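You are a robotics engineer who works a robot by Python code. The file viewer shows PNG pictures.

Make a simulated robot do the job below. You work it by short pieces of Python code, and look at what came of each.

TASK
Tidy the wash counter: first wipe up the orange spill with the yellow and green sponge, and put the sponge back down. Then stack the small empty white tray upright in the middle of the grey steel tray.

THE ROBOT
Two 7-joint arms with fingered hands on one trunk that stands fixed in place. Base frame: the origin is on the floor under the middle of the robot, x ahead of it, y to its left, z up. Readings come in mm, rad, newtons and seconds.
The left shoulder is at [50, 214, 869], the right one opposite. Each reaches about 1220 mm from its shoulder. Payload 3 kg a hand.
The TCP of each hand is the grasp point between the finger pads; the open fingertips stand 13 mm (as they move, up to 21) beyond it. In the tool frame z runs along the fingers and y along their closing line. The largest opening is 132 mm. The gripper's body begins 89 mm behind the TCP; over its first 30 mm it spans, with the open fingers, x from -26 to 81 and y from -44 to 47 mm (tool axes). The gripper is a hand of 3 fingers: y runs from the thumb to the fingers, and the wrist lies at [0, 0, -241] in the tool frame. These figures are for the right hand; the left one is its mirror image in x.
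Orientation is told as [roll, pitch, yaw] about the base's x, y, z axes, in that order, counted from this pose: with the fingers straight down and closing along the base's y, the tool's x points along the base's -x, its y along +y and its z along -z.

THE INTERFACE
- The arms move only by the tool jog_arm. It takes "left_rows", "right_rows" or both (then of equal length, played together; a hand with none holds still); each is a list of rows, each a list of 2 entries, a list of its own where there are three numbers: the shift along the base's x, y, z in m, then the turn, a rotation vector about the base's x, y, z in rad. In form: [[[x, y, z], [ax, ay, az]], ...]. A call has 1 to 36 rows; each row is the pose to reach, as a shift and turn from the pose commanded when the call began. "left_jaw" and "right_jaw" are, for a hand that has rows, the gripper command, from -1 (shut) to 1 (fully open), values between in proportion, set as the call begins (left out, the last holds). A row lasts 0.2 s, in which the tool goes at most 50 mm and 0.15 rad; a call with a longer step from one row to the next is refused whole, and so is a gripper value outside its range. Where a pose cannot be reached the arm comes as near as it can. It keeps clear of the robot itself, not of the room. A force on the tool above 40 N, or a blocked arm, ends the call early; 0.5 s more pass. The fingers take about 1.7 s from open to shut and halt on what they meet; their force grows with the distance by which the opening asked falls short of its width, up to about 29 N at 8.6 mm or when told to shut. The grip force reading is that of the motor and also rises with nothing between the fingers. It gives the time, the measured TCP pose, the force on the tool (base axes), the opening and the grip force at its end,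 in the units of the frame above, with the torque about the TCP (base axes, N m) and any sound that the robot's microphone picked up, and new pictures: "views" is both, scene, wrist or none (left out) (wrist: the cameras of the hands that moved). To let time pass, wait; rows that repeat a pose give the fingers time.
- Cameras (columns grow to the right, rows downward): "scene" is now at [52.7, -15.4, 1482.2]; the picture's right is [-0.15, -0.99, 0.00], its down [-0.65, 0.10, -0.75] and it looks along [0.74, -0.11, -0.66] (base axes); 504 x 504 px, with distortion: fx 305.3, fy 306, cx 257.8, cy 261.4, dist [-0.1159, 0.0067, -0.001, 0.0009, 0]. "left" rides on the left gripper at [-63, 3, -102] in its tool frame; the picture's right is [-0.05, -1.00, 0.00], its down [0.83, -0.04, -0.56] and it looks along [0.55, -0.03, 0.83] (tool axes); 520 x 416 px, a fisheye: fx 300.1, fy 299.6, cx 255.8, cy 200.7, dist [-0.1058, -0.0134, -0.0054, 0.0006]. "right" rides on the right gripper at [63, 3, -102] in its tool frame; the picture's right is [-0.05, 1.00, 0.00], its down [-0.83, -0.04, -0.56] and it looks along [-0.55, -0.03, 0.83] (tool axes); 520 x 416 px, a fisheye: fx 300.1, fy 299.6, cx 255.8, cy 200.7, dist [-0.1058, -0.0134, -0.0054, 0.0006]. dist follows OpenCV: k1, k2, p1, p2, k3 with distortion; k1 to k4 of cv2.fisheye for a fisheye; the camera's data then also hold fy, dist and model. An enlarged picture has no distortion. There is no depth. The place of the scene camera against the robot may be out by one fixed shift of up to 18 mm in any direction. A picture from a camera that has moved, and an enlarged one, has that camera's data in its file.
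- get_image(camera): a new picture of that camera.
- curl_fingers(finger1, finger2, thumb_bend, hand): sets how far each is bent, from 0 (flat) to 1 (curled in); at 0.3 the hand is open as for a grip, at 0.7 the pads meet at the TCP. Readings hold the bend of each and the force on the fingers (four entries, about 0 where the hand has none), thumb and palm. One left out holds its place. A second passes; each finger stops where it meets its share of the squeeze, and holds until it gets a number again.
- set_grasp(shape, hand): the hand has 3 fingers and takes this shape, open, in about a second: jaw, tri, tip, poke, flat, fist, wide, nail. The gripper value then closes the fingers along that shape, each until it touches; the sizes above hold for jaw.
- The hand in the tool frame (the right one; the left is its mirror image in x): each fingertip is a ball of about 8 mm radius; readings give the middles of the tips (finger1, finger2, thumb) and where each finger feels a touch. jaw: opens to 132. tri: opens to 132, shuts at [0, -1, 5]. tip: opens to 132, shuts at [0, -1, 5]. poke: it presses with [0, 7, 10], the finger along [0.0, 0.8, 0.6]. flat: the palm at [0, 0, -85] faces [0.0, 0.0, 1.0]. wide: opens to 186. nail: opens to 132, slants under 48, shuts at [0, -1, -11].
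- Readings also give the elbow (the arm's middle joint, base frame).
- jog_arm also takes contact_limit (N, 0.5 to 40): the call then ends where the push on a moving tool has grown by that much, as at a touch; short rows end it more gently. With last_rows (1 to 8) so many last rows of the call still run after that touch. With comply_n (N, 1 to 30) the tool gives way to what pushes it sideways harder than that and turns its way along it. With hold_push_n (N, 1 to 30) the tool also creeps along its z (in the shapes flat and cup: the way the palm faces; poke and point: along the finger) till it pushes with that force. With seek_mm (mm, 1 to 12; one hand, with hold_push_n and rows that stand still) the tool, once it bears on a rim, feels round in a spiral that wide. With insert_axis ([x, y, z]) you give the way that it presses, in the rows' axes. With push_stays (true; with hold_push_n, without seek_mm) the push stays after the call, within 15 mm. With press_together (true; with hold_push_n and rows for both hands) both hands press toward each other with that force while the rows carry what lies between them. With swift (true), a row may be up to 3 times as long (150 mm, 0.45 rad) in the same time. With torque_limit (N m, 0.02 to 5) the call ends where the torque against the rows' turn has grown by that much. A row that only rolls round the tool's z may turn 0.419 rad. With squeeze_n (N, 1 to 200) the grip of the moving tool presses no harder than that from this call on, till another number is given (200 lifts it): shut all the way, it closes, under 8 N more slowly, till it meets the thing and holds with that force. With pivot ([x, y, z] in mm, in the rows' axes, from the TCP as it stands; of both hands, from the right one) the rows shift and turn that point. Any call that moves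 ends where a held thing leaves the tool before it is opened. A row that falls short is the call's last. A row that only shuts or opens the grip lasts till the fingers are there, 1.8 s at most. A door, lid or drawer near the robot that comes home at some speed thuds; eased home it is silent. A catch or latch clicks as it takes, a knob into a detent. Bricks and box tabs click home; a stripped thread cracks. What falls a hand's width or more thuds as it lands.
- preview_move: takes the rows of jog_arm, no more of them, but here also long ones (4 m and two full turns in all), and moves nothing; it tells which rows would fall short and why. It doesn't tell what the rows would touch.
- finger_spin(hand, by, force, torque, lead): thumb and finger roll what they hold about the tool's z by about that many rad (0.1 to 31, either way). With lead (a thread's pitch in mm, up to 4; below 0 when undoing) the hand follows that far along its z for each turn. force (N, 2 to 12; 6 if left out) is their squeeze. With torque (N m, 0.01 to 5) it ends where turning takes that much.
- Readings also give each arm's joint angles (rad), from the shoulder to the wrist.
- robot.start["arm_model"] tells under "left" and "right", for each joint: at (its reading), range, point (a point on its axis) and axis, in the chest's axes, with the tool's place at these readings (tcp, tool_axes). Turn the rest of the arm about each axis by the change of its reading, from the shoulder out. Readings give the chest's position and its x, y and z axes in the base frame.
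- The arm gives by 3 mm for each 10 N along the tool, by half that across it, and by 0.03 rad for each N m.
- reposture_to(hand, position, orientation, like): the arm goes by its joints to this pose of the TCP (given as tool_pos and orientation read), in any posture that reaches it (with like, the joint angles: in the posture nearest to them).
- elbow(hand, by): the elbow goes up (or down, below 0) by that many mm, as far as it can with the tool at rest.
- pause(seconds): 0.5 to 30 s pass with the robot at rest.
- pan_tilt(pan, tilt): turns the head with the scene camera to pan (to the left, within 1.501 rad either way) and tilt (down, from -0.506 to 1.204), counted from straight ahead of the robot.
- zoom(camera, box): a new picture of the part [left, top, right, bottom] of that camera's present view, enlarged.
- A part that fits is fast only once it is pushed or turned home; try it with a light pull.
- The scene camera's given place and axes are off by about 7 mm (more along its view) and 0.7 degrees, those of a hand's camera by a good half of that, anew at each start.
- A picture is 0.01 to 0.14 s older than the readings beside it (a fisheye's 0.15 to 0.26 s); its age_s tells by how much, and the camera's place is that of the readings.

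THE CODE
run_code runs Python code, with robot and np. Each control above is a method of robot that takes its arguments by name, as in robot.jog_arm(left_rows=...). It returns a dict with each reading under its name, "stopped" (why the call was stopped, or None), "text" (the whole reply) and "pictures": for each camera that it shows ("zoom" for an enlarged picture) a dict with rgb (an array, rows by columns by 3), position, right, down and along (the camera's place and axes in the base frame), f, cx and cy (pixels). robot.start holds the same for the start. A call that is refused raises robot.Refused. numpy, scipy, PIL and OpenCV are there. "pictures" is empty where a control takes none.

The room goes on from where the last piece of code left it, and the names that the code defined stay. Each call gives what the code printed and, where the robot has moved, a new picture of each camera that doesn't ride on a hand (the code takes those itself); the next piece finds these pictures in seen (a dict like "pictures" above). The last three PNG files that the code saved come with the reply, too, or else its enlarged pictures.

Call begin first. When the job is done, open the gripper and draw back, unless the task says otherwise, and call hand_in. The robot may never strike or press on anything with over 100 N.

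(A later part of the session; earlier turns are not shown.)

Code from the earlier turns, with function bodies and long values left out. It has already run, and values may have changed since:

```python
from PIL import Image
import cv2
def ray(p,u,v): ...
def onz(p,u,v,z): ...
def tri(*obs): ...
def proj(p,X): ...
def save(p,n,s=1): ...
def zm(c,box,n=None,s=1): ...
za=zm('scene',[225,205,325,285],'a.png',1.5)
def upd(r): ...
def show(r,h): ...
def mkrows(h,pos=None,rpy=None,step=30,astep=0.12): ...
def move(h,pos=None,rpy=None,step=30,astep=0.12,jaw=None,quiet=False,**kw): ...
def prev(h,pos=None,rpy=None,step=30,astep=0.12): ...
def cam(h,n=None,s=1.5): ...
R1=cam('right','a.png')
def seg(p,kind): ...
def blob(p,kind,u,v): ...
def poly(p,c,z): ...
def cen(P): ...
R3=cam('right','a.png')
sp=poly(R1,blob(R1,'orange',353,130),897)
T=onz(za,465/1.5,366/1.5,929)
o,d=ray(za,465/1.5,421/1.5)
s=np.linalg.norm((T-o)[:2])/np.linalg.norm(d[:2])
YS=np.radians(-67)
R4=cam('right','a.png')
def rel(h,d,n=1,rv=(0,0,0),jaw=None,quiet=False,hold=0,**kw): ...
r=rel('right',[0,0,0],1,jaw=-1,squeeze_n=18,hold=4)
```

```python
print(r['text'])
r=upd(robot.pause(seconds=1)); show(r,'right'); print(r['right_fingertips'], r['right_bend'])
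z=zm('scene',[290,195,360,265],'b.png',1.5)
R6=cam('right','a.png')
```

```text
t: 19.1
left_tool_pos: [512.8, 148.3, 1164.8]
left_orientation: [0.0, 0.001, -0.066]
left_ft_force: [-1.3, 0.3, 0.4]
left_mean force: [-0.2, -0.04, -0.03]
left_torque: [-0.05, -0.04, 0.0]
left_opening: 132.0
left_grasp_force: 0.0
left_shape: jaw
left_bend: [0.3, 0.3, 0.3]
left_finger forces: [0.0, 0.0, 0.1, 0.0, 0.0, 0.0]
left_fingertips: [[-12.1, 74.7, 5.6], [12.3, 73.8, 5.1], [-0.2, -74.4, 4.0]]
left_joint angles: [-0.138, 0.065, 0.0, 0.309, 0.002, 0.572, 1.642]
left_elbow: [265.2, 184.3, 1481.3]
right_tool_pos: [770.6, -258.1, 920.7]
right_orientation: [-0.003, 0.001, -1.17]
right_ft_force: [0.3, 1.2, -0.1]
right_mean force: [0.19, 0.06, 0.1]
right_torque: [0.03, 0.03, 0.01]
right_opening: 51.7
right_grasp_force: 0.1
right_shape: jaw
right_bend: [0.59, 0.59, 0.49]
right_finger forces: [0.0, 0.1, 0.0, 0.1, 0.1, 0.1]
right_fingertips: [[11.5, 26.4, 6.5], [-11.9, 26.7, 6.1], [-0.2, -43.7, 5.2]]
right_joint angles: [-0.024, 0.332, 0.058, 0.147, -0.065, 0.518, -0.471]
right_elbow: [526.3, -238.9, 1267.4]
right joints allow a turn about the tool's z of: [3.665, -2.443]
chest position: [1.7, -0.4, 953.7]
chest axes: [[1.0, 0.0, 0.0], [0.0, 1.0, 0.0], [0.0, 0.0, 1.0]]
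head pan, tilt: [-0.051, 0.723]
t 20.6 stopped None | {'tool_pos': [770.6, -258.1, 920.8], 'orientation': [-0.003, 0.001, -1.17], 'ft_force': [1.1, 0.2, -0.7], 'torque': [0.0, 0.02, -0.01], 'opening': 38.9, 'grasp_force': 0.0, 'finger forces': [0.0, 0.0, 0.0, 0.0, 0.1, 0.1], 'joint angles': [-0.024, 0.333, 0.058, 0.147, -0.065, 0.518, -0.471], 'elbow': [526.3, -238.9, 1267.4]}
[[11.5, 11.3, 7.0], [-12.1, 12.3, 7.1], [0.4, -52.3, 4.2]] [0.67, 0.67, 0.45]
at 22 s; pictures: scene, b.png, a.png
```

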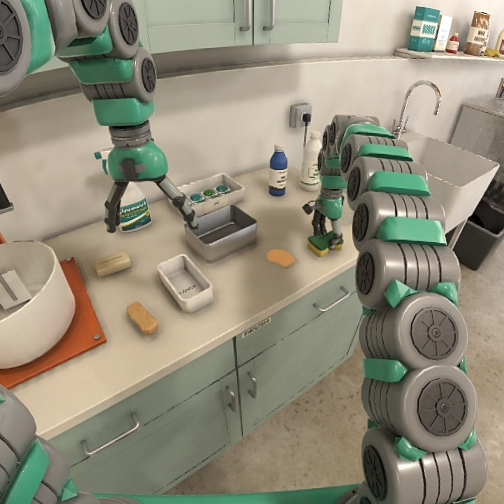

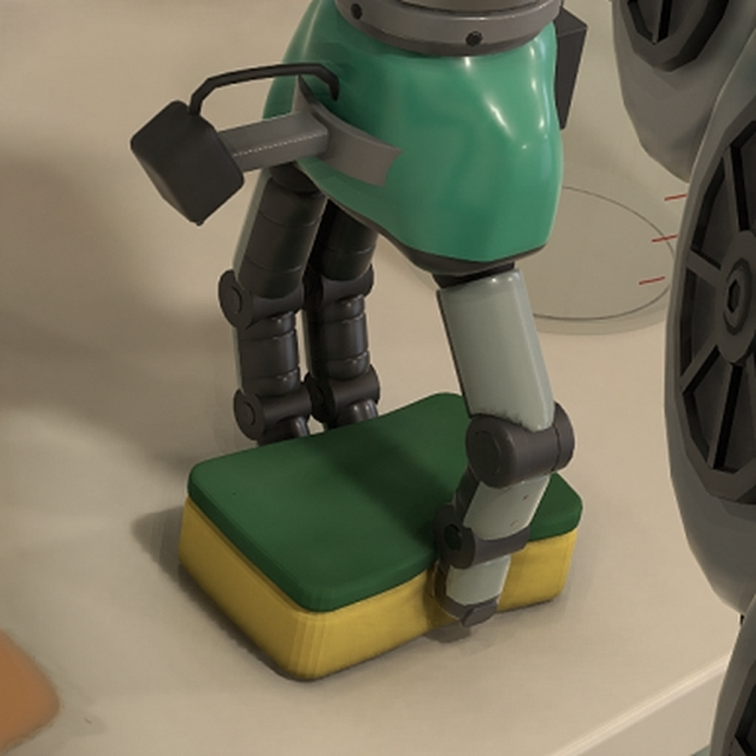

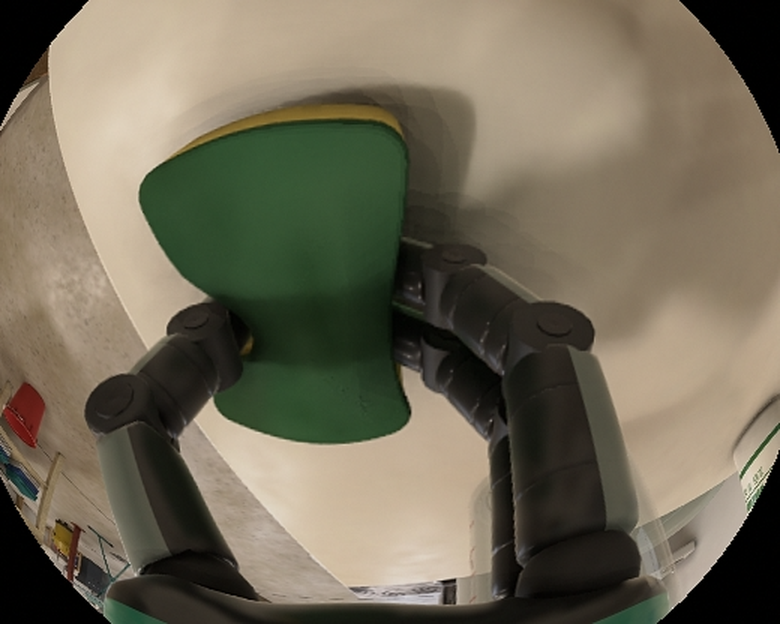

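```python
for i in range(2):
    r=upd(robot.pause(seconds=1)); show(r,'right'); print(r['right_fingertips'], r['right_bend'], r['right_mean force'])
z=zm('scene',[290,195,360,265],'b.png',1.5)
R6=cam('right','a.png')
```

```text
t 22.6 stopped None | {'tool_pos': [770.5, -258.2, 920.6], 'orientation': [-0.003, 0.001, -1.17], 'ft_force': [0.0, 1.1, -0.5], 'torque': [-0.01, 0.02, 0.01], 'opening': 21.3, 'grasp_force': 17.8, 'finger forces': [0.0, 0.1, 0.1, 0.0, 0.0, 0.0], 'joint angles': [-0.024, 0.332, 0.058, 0.148, -0.065, 0.518, -0.471], 'elbow': [526.3, -238.9, 1267.4]}
[[12.4, -1.8, 4.3], [-12.0, -1.2, 4.1], [0.1, -38.2, 4.2]] [0.73, 0.73, 0.52] [0.16, 0.36, 0.13]
t 23.6 stopped None | {'tool_pos': [770.6, -258.2, 920.5], 'orientation': [-0.003, 0.001, -1.17], 'ft_force': [0.4, 0.2, 0.6], 'torque': [0.0, 0.0, -0.01], 'opening': 21.3, 'grasp_force': 18.3, 'finger forces': [0.0, 0.0, 0.1, 0.0, 0.0, 0.1], 'joint angles': [-0.024, 0.332, 0.058, 0.148, -0.065, 0.518, -0.471], 'elbow': [526.3, -238.9, 1267.4]}
[[12.4, -1.8, 4.3], [-12.0, -1.2, 4.1], [0.1, -38.2, 4.2]] [0.73, 0.73, 0.52] [0.23, -0.13, -0.13]
at 24 s; pictures: scene, b.png, a.png
```

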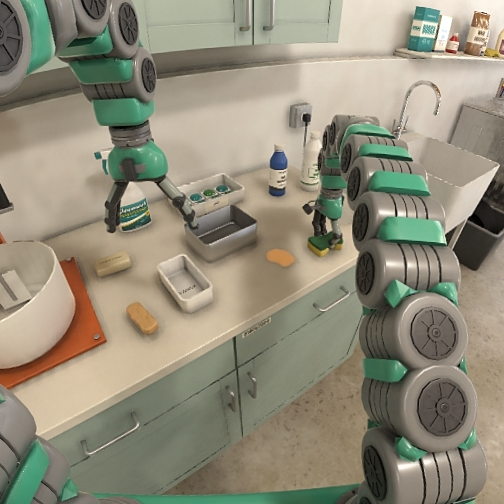

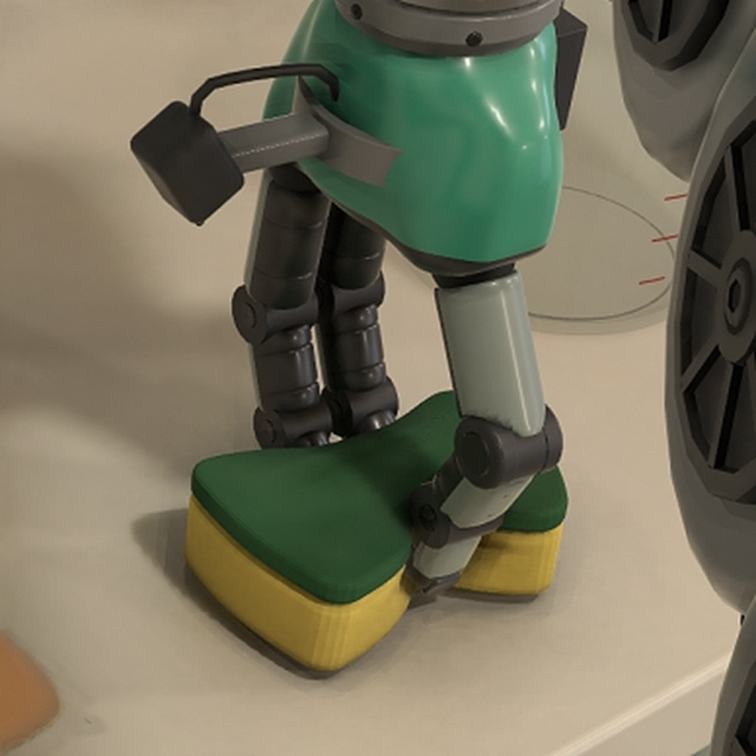

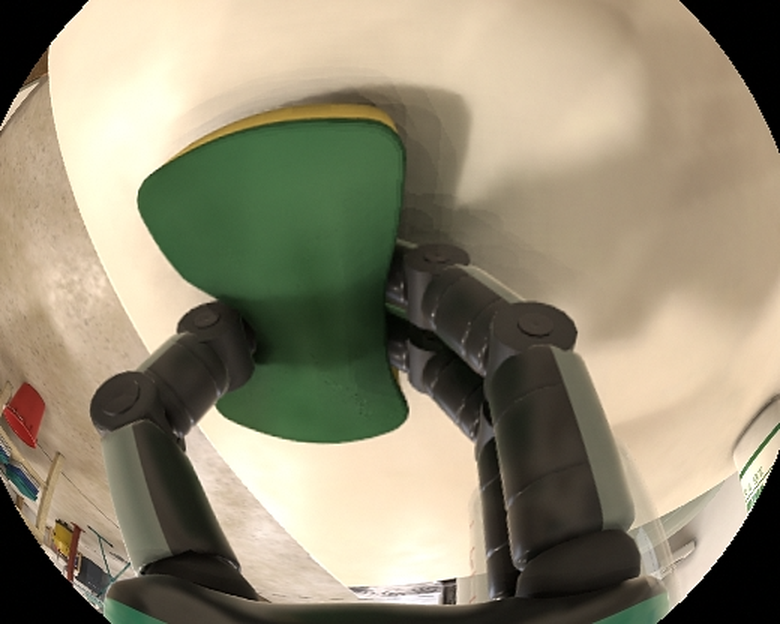

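```python
r=rel('right',[0,0,0],1,jaw=-0.42,hold=4)
for i in range(2):
    r=upd(robot.pause(seconds=1)); show(r,'right'); print(r['right_fingertips'], r['right_bend'], r['right_mean force'])
z=zm('scene',[290,195,360,265],'b.png',1.5)
R6=cam('right','a.png')
```

```text
t 26.4 stopped None | {'tool_pos': [770.6, -258.2, 920.6], 'orientation': [-0.003, 0.001, -1.17], 'ft_force': [-0.6, 0.6, -0.5], 'torque': [0.0, 0.04, -0.01], 'opening': 37.9, 'grasp_force': 0.9, 'finger forces': [0.0, 0.1, 0.0, 0.0, 0.1, 0.1], 'joint angles': [-0.024, 0.332, 0.058, 0.148, -0.065, 0.518, -0.471], 'elbow': [526.3, -238.9, 1267.4]}
t 27.4 stopped None | {'tool_pos': [770.6, -258.2, 920.6], 'orientation': [-0.003, 0.001, -1.17], 'ft_force': [0.5, -0.9, 0.4], 'torque': [-0.01, -0.02, -0.05], 'opening': 37.0, 'grasp_force': 1.7, 'finger forces': [0.0, 0.0, 0.0, 0.0, 0.0, 0.0], 'joint angles': [-0.024, 0.332, 0.058, 0.148, -0.065, 0.518, -0.471], 'elbow': [526.3, -238.9, 1267.4]}
[[11.6, 27.3, 5.5], [-11.9, 26.1, 5.6], [-0.1, -30.8, 5.5]] [0.59, 0.59, 0.57] [0.15, 0.01, 0.13]
t 28.4 stopped None | {'tool_pos': [770.5, -258.2, 920.5], 'orientation': [-0.003, 0.001, -1.17], 'ft_force': [-0.2, 0.8, 0.1], 'torque': [-0.02, -0.01, 0.03], 'opening': 38.0, 'grasp_force': 2.3, 'finger forces': [0.1, 0.1, 0.0, 0.0, 0.0, 0.0], 'joint angles': [-0.024, 0.332, 0.058, 0.148, -0.065, 0.518, -0.471], 'elbow': [526.3, -238.9, 1267.4]}
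[[11.6, 27.3, 5.5], [-11.9, 26.1, 5.6], [-0.3, -31.5, 5.3]] [0.58, 0.59, 0.57] [0.28, -0.02, -0.09]
at 29 s; pictures: scene, b.png, a.png
```

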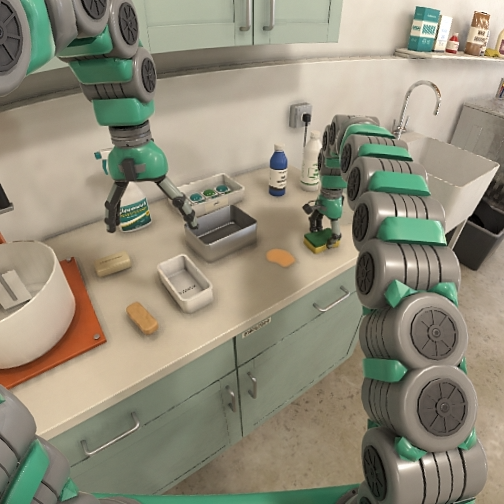

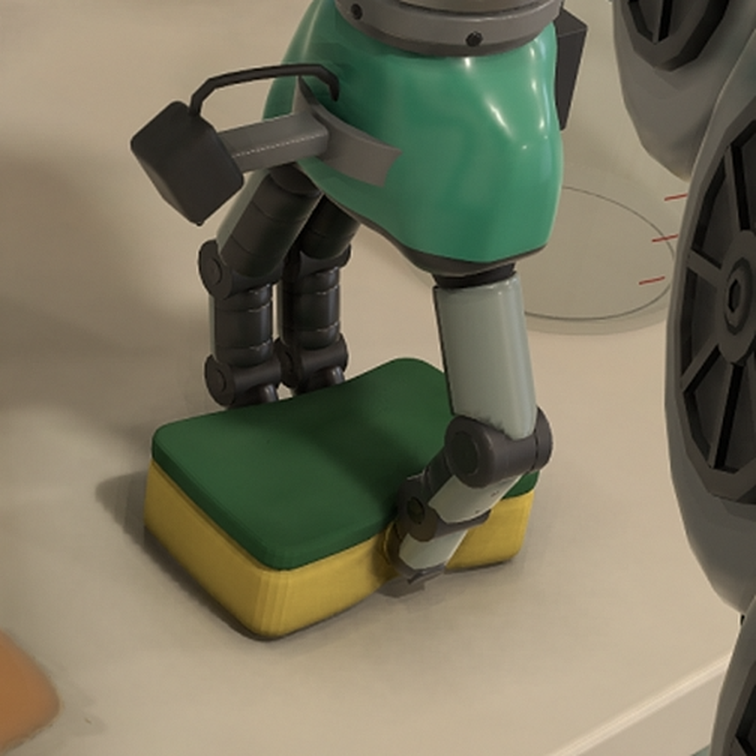

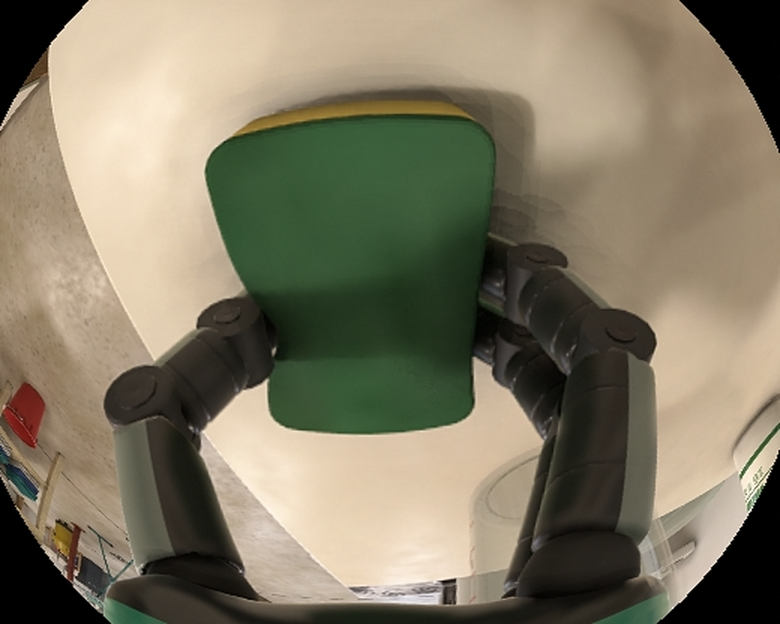

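```python
r=rel('right',[0,0,0],1,jaw=-0.53,hold=4)
r=upd(robot.pause(seconds=1.5)); show(r,'right'); print(r['right_fingertips'], r['right_bend'], r['right_mean force'])
r=rel('right',[0,0,40],5,hold=3); print(r['right_fingertips'], r['right_mean force'])
z=zm('scene',[290,190,360,260],'b.png',1.5)
R6=cam('right','a.png')
```

```text
t 30.6 stopped None | {'tool_pos': [770.6, -258.2, 920.6], 'orientation': [-0.003, 0.001, -1.17], 'ft_force': [-0.8, 0.3, 0.1], 'torque': [0.01, -0.01, -0.01], 'opening': 32.8, 'grasp_force': 6.2, 'finger forces': [0.0, 0.1, 0.0, 0.1, 0.0, 0.0], 'joint angles': [-0.024, 0.332, 0.058, 0.148, -0.065, 0.518, -0.471], 'elbow': [526.3, -238.9, 1267.4]}
t 32.1 stopped None | {'tool_pos': [770.5, -258.2, 920.5], 'orientation': [-0.003, 0.001, -1.17], 'ft_force': [-0.6, -1.2, -0.3], 'torque': [0.0, 0.0, 0.01], 'opening': 32.4, 'grasp_force': 3.5, 'finger forces': [0.1, 0.1, 0.0, 0.0, 0.0, 0.0], 'joint angles': [-0.024, 0.332, 0.058, 0.148, -0.065, 0.518, -0.471], 'elbow': [526.3, -238.9, 1267.4]}
[[11.8, 24.3, 6.7], [-11.4, 23.0, 6.3], [-0.6, -28.9, 5.5]] [0.6, 0.61, 0.59] [-0.01, -0.08, 0.01]
t 33.8 stopped None | {'tool_pos': [771.6, -257.0, 960.0], 'orientation': [-0.003, -0.001, -1.17], 'ft_force': [-0.1, 0.1, -0.1], 'torque': [0.02, 0.0, -0.03], 'opening': 32.3, 'grasp_force': 4.3, 'finger forces': [0.0, 0.0, 0.0, 0.0, 0.1, 0.1], 'joint angles': [-0.023, 0.33, 0.054, 0.119, -0.061, 0.559, -0.473], 'elbow': [522.5, -238.9, 1283.8]}
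[[11.8, 24.3, 6.7], [-11.4, 23.0, 6.3], [-0.6, -28.9, 5.5]] [0.07, -0.22, -0.19]
at 34 s; pictures: scene, b.png, a.png
```

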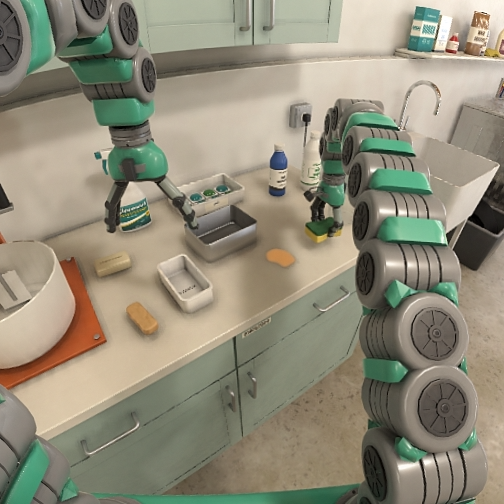

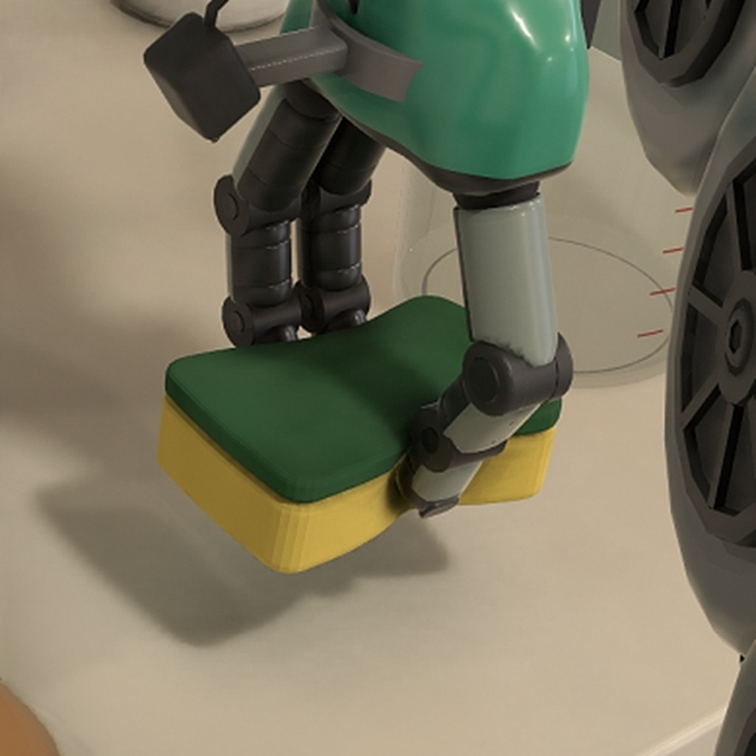

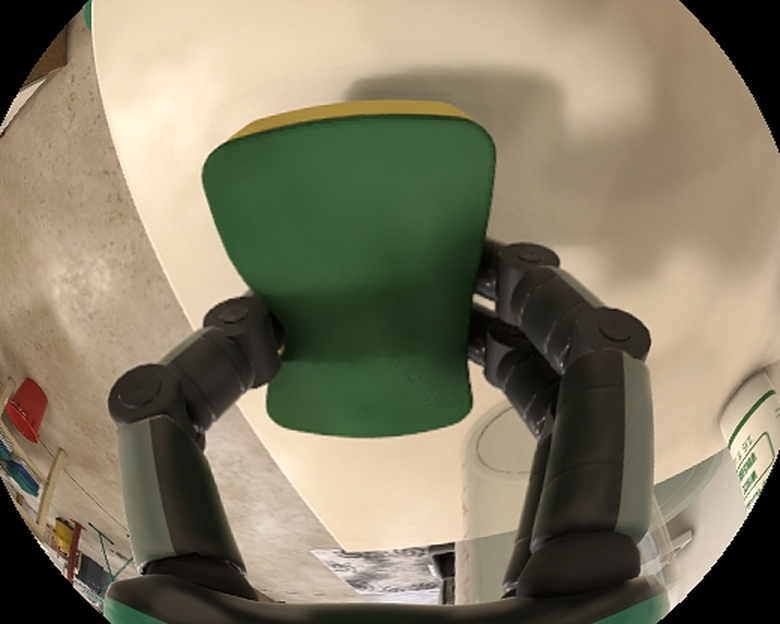

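```python
prev('left',[660,170,1110],[0,0,np.radians(125)],astep=0.14)
r=move('left',[660,170,1110],[0,0,np.radians(125)],astep=0.14)
L1=cam('left','a.png')
```

```text
left hand would fall short: row 12, 13, 14, 15, 16, 17 (row 12: joint 7 at its end (1 is at the shoulder); short by 4.0 mm and 0.052 rad; another posture of the arm reaches the last pose)
left fingertips at the last pose, as now bent (base frame): [[592.0, 139.0, 1104.0], [605.0, 119.0, 1104.0], [721.0, 214.0, 1105.0]]
t 37.8 stopped None | {'tool_pos': [614.4, 163.2, 1126.6], 'orientation': [0.0, -0.001, 1.456], 'ft_force': [0.6, -0.6, -0.6], 'torque': [-0.01, 0.04, 0.0], 'opening': 132.0, 'grasp_force': 0.0, 'finger forces': [0.0, 0.1, 0.0, 0.1, 0.1, 0.0], 'joint angles': [0.586, 0.124, -0.365, 0.173, 0.709, 0.627, 3.011], 'elbow': [360.8, 158.2, 1409.2]}
at 38 s; pictures: scene, a.png
```

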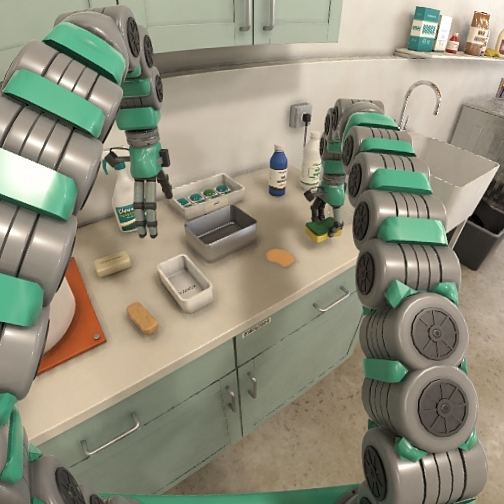

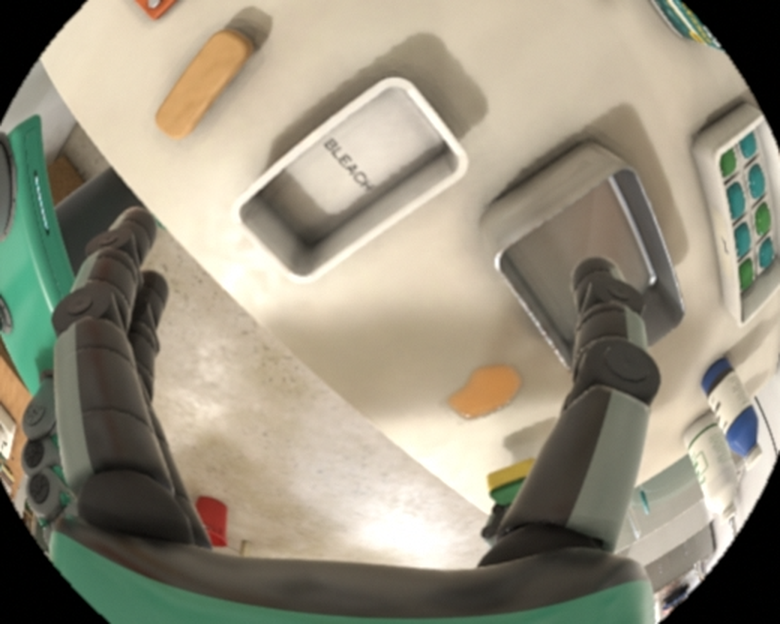

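```python
def reach(h,pos=None,rpy=None,step=30,astep=0.12):
    r=robot.preview_move(**{h+'_rows':mkrows(h,pos,rpy,step,astep)})
    ok=r['text'].startswith('every row')
    if not ok: print(r['text'])
    return ok
def go(h,pos=None,rpy=None,step=30,astep=0.12,**kw):
    if not reach(h,pos,rpy,step,astep): raise Exception('not in reach')
    return move(h,pos,rpy,step,astep,**kw)
r=go('left',[620,130,1110],[0,0,np.radians(35)],astep=0.14)
L2=cam('left','a.png')
r=go('left',[680,90,1090],[0,0,np.radians(-110)],astep=0.14)
L3=cam('left','b.png')
```

```text
t 40.2 stopped None | {'tool_pos': [617.8, 130.7, 1109.2], 'orientation': [0.001, -0.002, 0.612], 'ft_force': [0.1, 0.0, 0.3], 'torque': [0.01, -0.01, 0.01], 'opening': 132.0, 'grasp_force': 0.1, 'finger forces': [0.0, 0.1, 0.0, 0.0, 0.1, 0.0], 'joint angles': [0.529, 0.129, -0.377, 0.178, 0.714, 0.611, 2.218], 'elbow': [367.3, 139.2, 1398.6]}
t 44.8 stopped None | {'tool_pos': [678.9, 91.0, 1090.0], 'orientation': [-0.005, 0.001, -1.919], 'ft_force': [-0.6, 1.3, -0.1], 'torque': [-0.02, 0.02, -0.02], 'opening': 132.0, 'grasp_force': 0.1, 'finger forces': [0.1, 0.1, 0.0, 0.0, 0.0, 0.0], 'joint angles': [0.344, 0.239, -0.298, 0.093, 0.466, 0.642, -0.103], 'elbow': [436.1, 151.6, 1366.5]}
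at 45 s; pictures: scene, a.png, b.png
```

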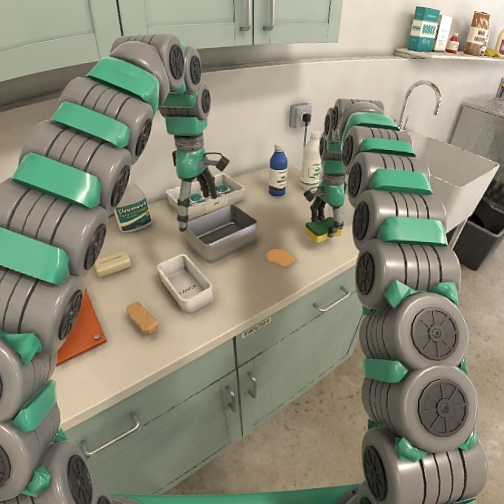

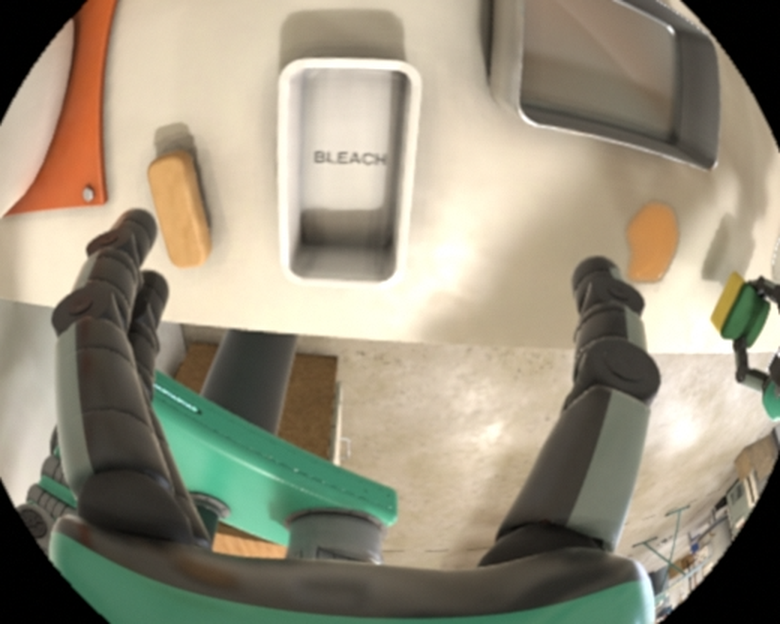

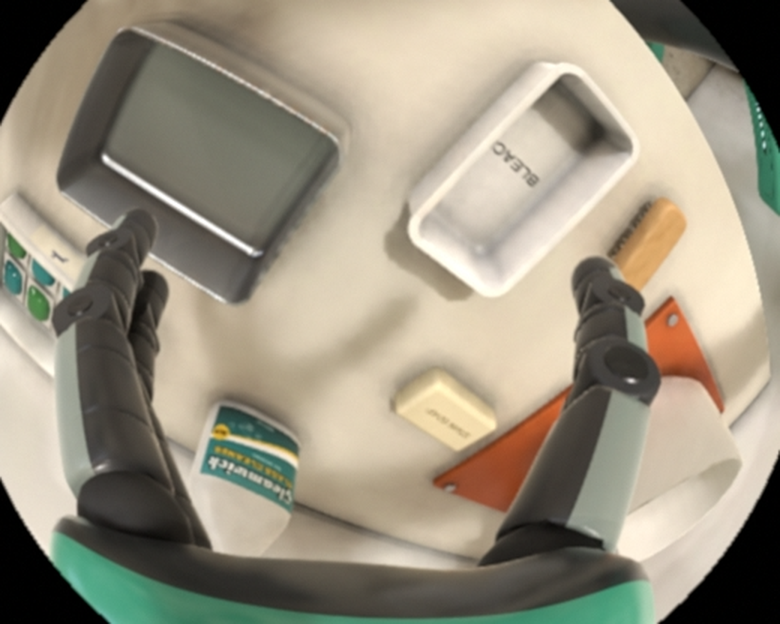

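```python
k=1/1.5
def P(p,u,v): return (p,(u+.5)*k-.5,(v+.5)*k-.5)
# steel rim corners
print('steel near-left',tri(P(L1,497,258),P(L2,522,118),P(L3,340,143)))
print('steel near-right',tri(P(L2,714,168),P(L3,124,28)))
print('steel far-left',tri(P(L1,630,170),P(L3,238,303)))
print('steel far-right',tri(P(L1,682,316),P(L3,59,186)))
print('white fl',tri(P(L1,398,78),P(L2,284,65),P(L3,491,296)))
print('white fr',tri(P(L1,467,165),P(L2,416,65),P(L3,409,228)))
print('white nl',tri(P(L1,234,213),P(L2,286,281),P(L3,638,150)))
print('white nr',tri(P(L1,303,279),P(L2,398,282),P(L3,568,64)))
def ortho(p,z,c,half=150,s=2.5,grid=True):
    n=int(2*half*s)
    # up = +x, left = +y
    ii,jj=np.mgrid[0:n,0:n]
    X=np.stack([c[0]+half-(ii+.5)/s,c[1]+half-(jj+.5)/s,np.full(ii.shape,z,float)],-1).reshape(-1,3)
    uv=proj(p,X).reshape(n,n,2).astype(np.float32)
    im=cv2.remap(p['rgb'],uv[...,0],uv[...,1],cv2.INTER_CUBIC)
    if grid:
        for g in range(int(np.ceil((c[0]-half)/50))*50,int(c[0]+half)+1,50):
            i=int((c[0]+half-g)*s); cv2.line(im,(0,i),(12,i),(255,0,0),1); cv2.putText(im,str(g),(14,i+4),0,0.4,(255,0,0),1)
            for g2 in range(int(np.ceil((c[1]-half)/50))*50,int(c[1]+half)+1,50):
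                cv2.circle(im,(int((c[1]+half-g2)*s),i),1,(255,0,0),-1)
        for g in range(int(np.ceil((c[1]-half)/50))*50,int(c[1]+half)+1,50):
            j=int((c[1]+half-g)*s); cv2.line(im,(j,0),(j,12),(255,0,0),1); cv2.putText(im,str(g),(j-12,24),0,0.4,(255,0,0),1)
    return im
Image.fromarray(np.hstack([ortho(p,900,(730,-90),150,2) for p in (R1,L2)])).save('a.png')
```

```text
steel near-left (array([691.66,  77.58, 950.74]), [4.1, 5.1, 7.7])
steel near-right (array([794.09, -57.23, 960.08]), [2.6, 2.6])
steel far-left (array([790.95, 149.88, 959.84]), [4.2, 4.2])
steel far-right (array([885.49,  16.44, 964.01]), [4.8, 4.8])
white fl (array([628.51, 208.29, 942.42]), [5.8, 6.5, 9.4])
white fr (array([671.98, 144.88, 937.79]), [5.7, 4.3, 6.6])
white nl (array([506.47, 124.14, 946.22]), [3.5, 6.1, 8.2])
white nr (array([547.56,  60.64, 938.31]), [3.3, 3.4, 6.3])
at 45 s; pictures: a.png
```

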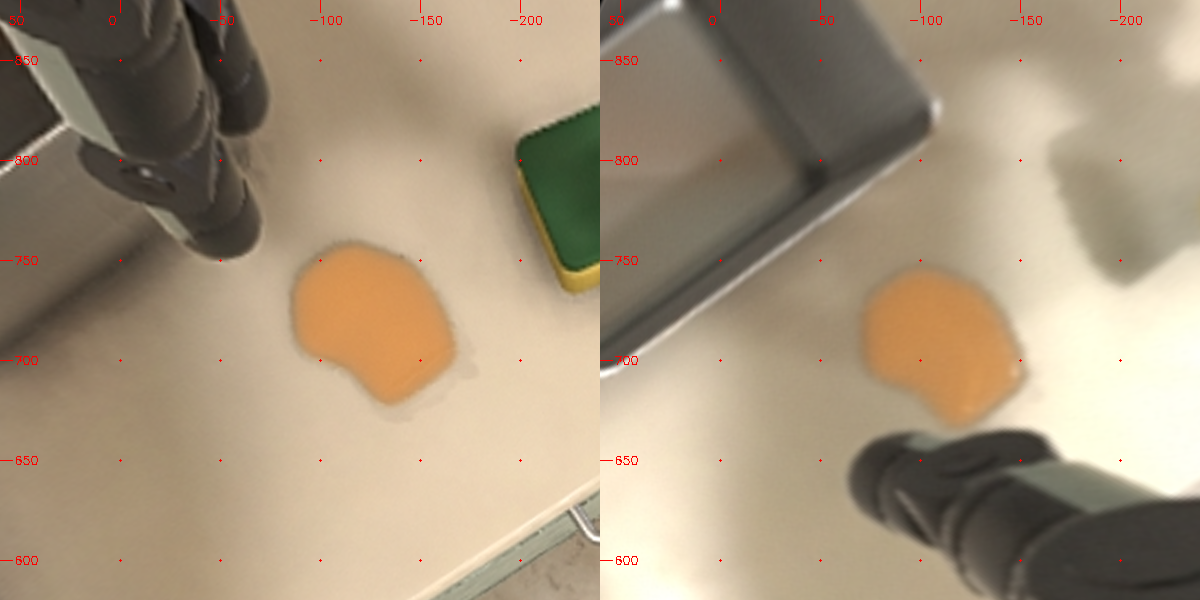

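```python
r=go('left',[570,190,1120],[0,0,np.radians(-110)],astep=0.14)
N=np.array([0.8,0.6]);T=np.array([-0.6,0.8])
def nt(n,t,z): return [*(N*n+T*t),z]
YW=np.radians(-143)
r=go('right',nt(493,-612,950),[0,0,YW],astep=0.1)
R7=cam('right','a.png')
r=go('right',nt(493,-612,926),[0,0,YW],step=8)
for i in range(6):
    r=rel('right',[0,0,-1.7],1,hold=3,quiet=True)
    print(r['right_tool_pos'],r['right_mean force'],r['right_finger forces'],r['right_opening'],r['right_grasp_force'])
    if r['right_mean force'][2]>4: break
z=zm('scene',[255,205,335,285],'b.png',1.5)
```

```text
t 46.9 stopped None | {'tool_pos': [572.0, 188.5, 1119.7], 'orientation': [0.011, -0.001, -1.917], 'ft_force': [0.1, -0.1, 0.7], 'torque': [0.0, -0.02, 0.0], 'opening': 132.0, 'grasp_force': 0.0, 'finger forces': [0.0, 0.1, 0.0, 0.1, 0.0, 0.0], 'joint angles': [0.349, 0.091, -0.251, 0.279, 0.492, 0.564, -0.48], 'elbow': [319.7, 157.6, 1437.9]}
t 50.1 stopped None | {'tool_pos': [760.4, -192.9, 950.2], 'orientation': [0.001, -0.002, -2.493], 'ft_force': [-0.3, -0.4, 0.2], 'torque': [-0.02, 0.0, -0.01], 'opening': 32.3, 'grasp_force': 3.6, 'finger forces': [0.0, 0.0, 0.1, 0.0, 0.1, 0.0], 'joint angles': [-0.164, 0.316, 0.087, 0.147, -0.105, 0.534, 0.939], 'elbow': [515.0, -195.3, 1290.3]}
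t 51.7 stopped None | {'tool_pos': [761.6, -194.3, 927.8], 'orientation': [0.008, 0.002, -2.5], 'ft_force': [-0.4, 0.2, 0.0], 'torque': [0.02, 0.03, -0.04], 'opening': 32.3, 'grasp_force': 3.7, 'finger forces': [0.1, 0.0, 0.0, 0.0, 0.0, 0.0], 'joint angles': [-0.161, 0.316, 0.091, 0.166, -0.11, 0.506, 0.946], 'elbow': [519.9, -198.7, 1281.9]}
[761.9, -195.0, 925.1] [0.36, -0.02, 0.13] [0.0, 0.0, 0.1, 0.0, 0.0, 0.0] 32.3 4.0
[761.8, -195.4, 922.6] [0.19, -0.07, -0.21] [0.0, 0.0, 0.1, 0.0, 0.0, 0.0] 32.3 4.0
[761.7, -194.9, 921.1] [0.08, -0.19, 0.02] [0.1, 0.1, 0.0, 0.1, 0.1, 0.0] 32.3 4.1
[761.8, -194.0, 921.1] [0.07, -0.05, 0.08] [0.0, 0.0, 0.1, 0.0, 0.0, 0.0] 32.3 3.6
[762.2, -195.1, 919.4] [-0.04, 0.34, 0.17] [0.1, 0.0, 0.1, 0.0, 0.0, 0.0] 32.3 4.1
[762.3, -195.4, 917.4] [0.3, 0.14, 1.5] [0.1, 0.0, 0.1, 0.1, 0.0, 0.1] 32.4 4.0
at 57 s; pictures: scene, a.png, b.png
```

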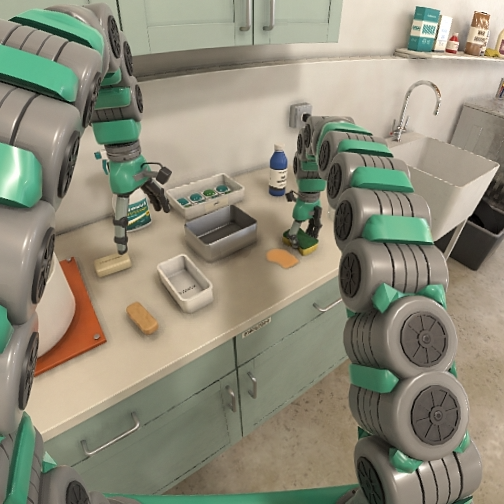

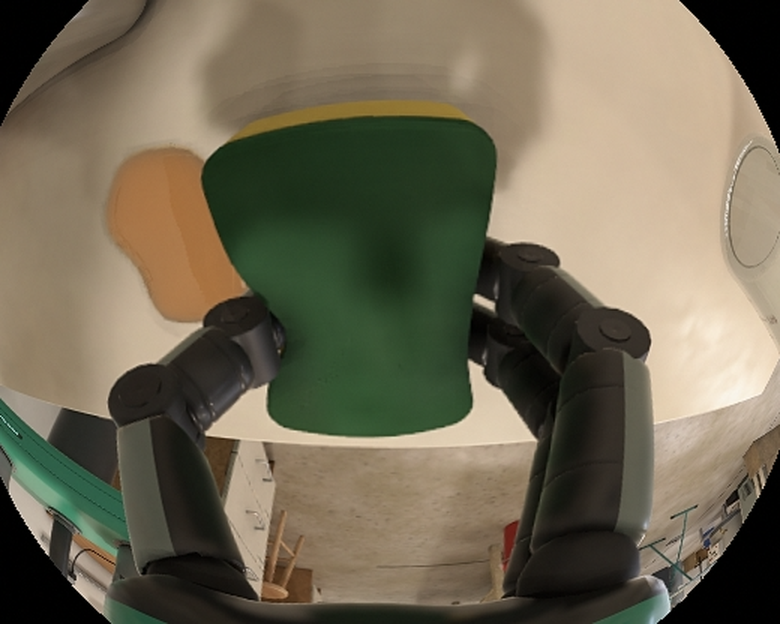

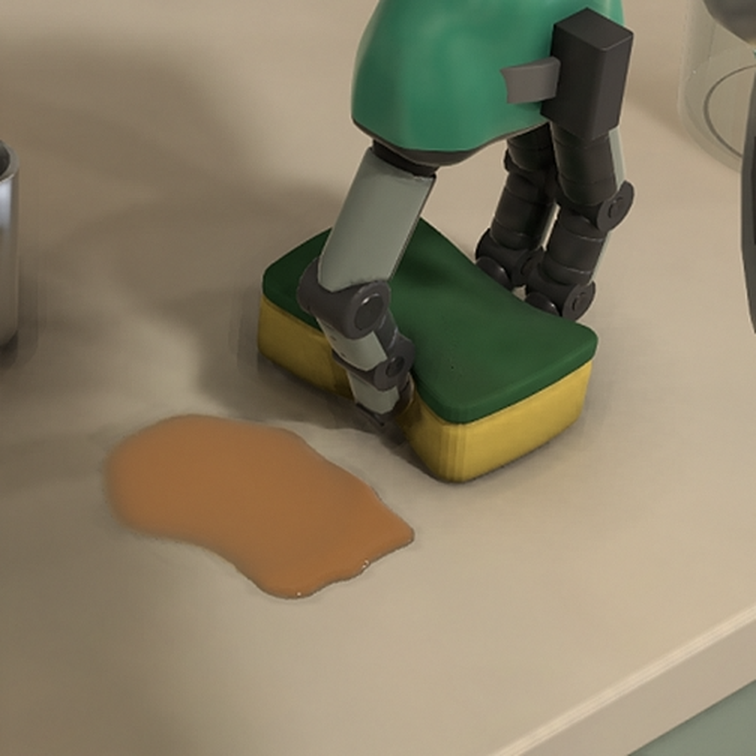

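```python
def NT(Pts): Pts=np.array(Pts)[...,:2]; return np.stack([Pts@N,Pts@T],-1)
def ext(p,off=(0,0),z=900):
    c=blob(p,'orange',*proj(p,[714-off[0],-130-off[1],900])[0]); Q=poly(p,c,z)+np.array(off,np.float32); q=NT(Q)
    print('cen',cen(Q.astype(np.float32)),'n',q[:,0].min(),q[:,0].max(),'t',q[:,1].min(),q[:,1].max())
ext(za); ext(z); ext(R1); ext(R7)
R8=cam('right','a.png')
z=zm('scene',[255,205,335,285],'b.png',1.5); ext(z); ext(R8)
```

```text
cen (array([ 730.46, -105.79]), 4486.084269919898) n 478.3354736328125 563.2484237670899 t -556.1509155273437 -486.3601806640625
cen (array([ 725.66, -109.8 ]), 4955.0523814940825) n 468.91850585937505 561.0039123535157 t -555.6822631835937 -486.2552795410156
cen (array([ 719.34, -126.85]), 4138.854694453534) n 458.9994506835938 539.9838302612305 t -565.0168334960937 -497.9231262207031
cen (array([ 706.26, -121.6 ]), 3517.1444078984205) n 451.0392944335938 531.0618225097656 t -550.7938842773438 -489.5657165527344
cen (array([ 728.48, -106.57]), 4508.485761639662) n 476.2228454589844 561.4765838623048 t -555.3047119140625 -485.57249145507814
cen (array([ 709.57, -121.85]), 3691.7730181571096) n 452.8560302734375 531.033984375 t -557.3023803710937 -489.6272888183594
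at 58 s; pictures: scene, a.png, b.png
```

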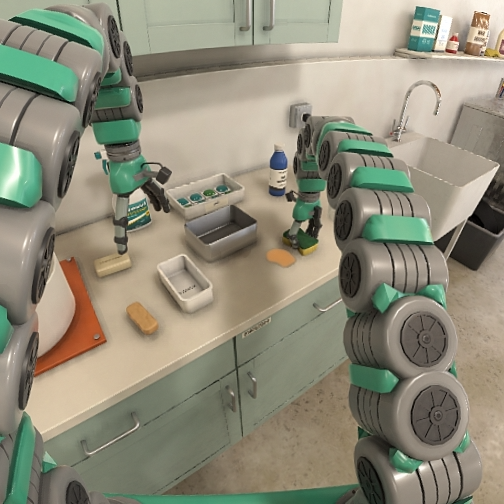

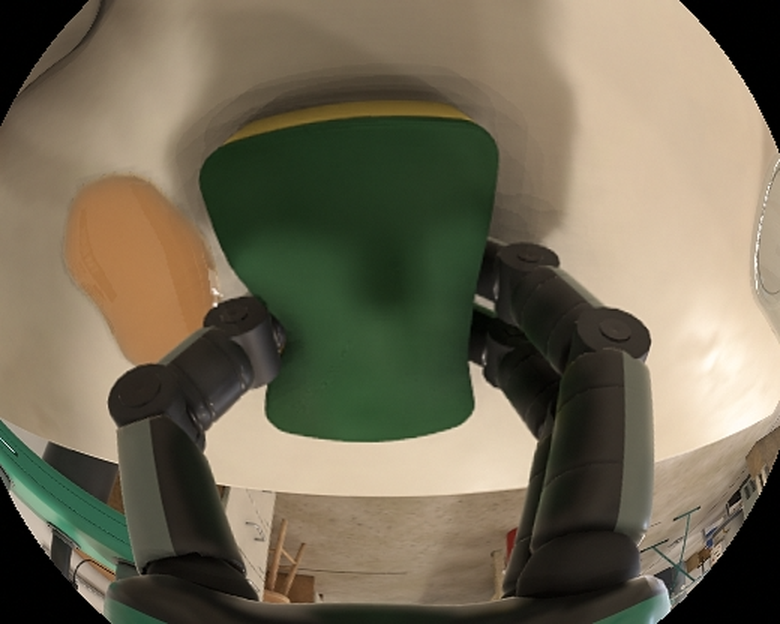

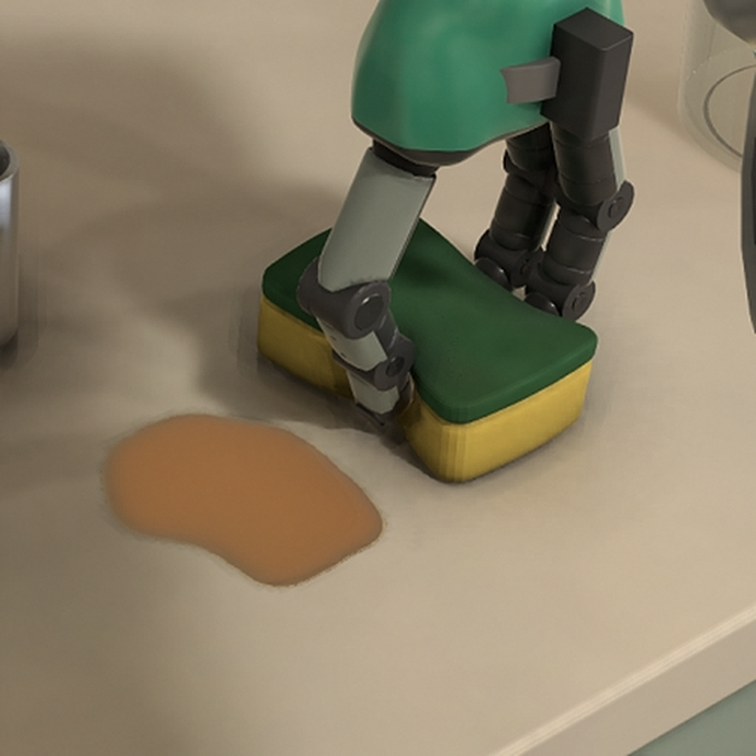

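```python
r=rel('right',[0,0,0],1,hold=7,hold_push_n=3)
print(r['right_fingertips'],r.get('right_mean force'))
def stroke(dn,dt,step=6,push=3,**kw):
    d=N*dn+T*dt; n=int(np.ceil(np.linalg.norm(d)/step))
    r=rel('right',[d[0],d[1],0],n,hold_push_n=push,quiet=True,**kw)
    print('stop',r['stopped'],'nt',NT(r['right_tool_pos']),'z',r['right_tool_pos'][2],'F',r['right_ft_force'],r['right_finger forces'],r['right_opening'],r['right_grasp_force'])
    return r
r=stroke(0,75,step=4)
R9=cam('right','a.png')
z=zm('scene',[245,205,325,285],'b.png',1.5)
```

```text
t 59.7 stopped None | {'tool_pos': [762.3, -195.4, 917.0], 'orientation': [0.008, 0.002, -2.498], 'ft_force': [-0.4, -0.8, 2.4], 'torque': [0.02, 0.0, -0.01], 'opening': 33.1, 'grasp_force': 6.2, 'finger forces': [0.0, 0.0, 0.0, 0.1, 0.1, 0.0], 'joint angles': [-0.159, 0.318, 0.091, 0.171, -0.11, 0.496, 0.946], 'elbow': [518.6, -197.2, 1276.2]}
[[12.4, 24.7, 6.2], [-11.4, 23.0, 6.3], [-0.6, -28.9, 5.5]] [0.15, 0.21, 2.43]
stop None nt [ 493.82 -538.74] z 917.2 F [0.6, -0.5, 2.8] [0.0, 0.1, 0.1, 0.1, 0.0, 0.0] 32.0 4.6
at 64 s; pictures: scene, a.png, b.png
```

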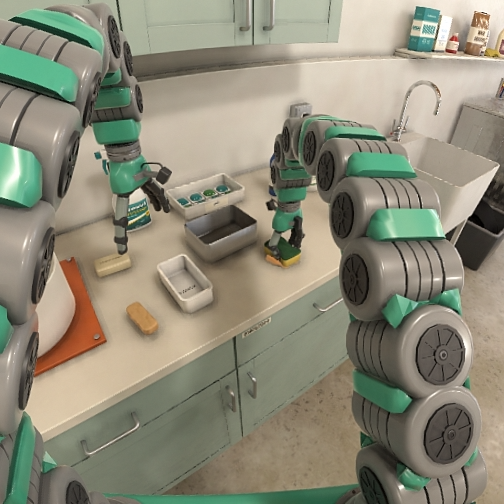

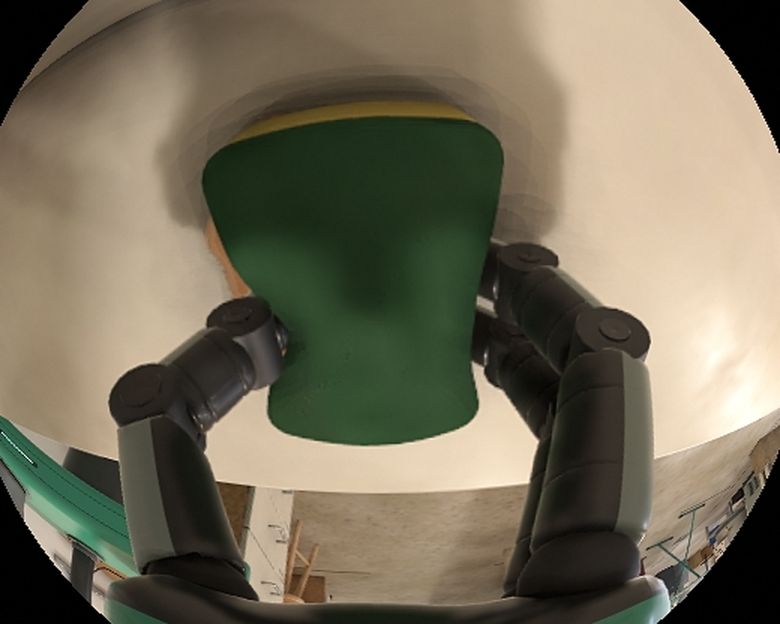

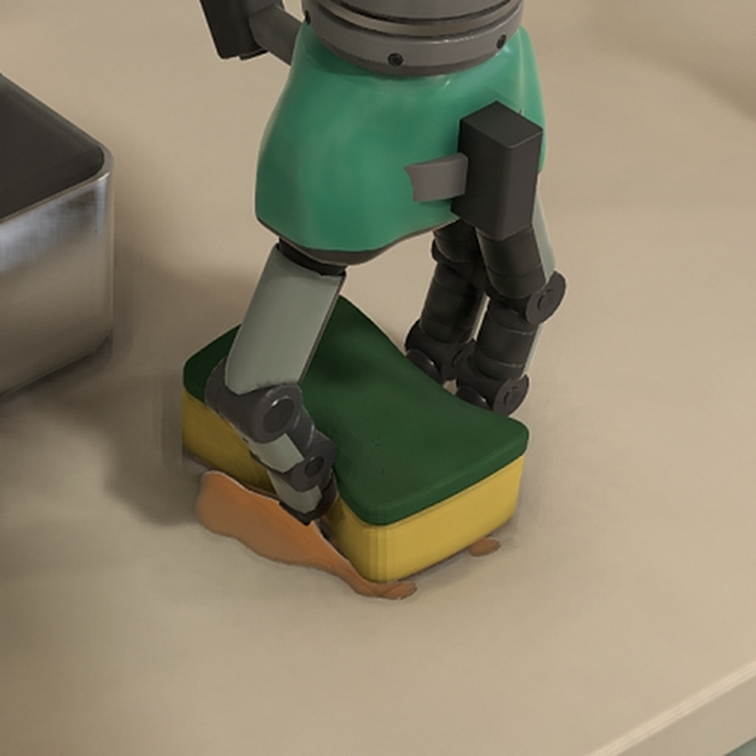

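```python
r=stroke(0,85,step=4,push=3.5)
z=zm('scene',[235,210,315,290],'a.png',1.5)
r=stroke(-24,0,step=4,push=3.5)
r=stroke(0,-80,step=4,push=3.5)
r=stroke(0,-80,step=4,push=3.5)
z=zm('scene',[235,210,315,290],'b.png',1.5)
R9=cam('right','c.png')
```

```text
stop None nt [ 492.44 -453.08] z 917.0 F [1.1, -1.3, 2.7] [0.0, 0.0, 0.1, 0.0, 0.0, 0.0] 31.2 5.2
stop None nt [ 468.56 -453.42] z 915.8 F [1.8, 1.5, 2.4] [0.1, 0.0, 0.0, 0.0, 0.1, 0.0] 32.5 4.8
stop None nt [ 468.58 -532.06] z 914.9 F [-2.1, 2.0, 5.1] [0.0, 0.2, 0.0, 0.0, 0.1, 0.1] 31.9 2.8
stop None nt [ 467.8 -612.6] z 915.0 F [-0.6, 0.2, 2.8] [0.1, 0.0, 0.0, 0.0, 0.1, 0.0] 30.5 4.0
at 81 s; pictures: scene, a.png, b.png, c.png
```

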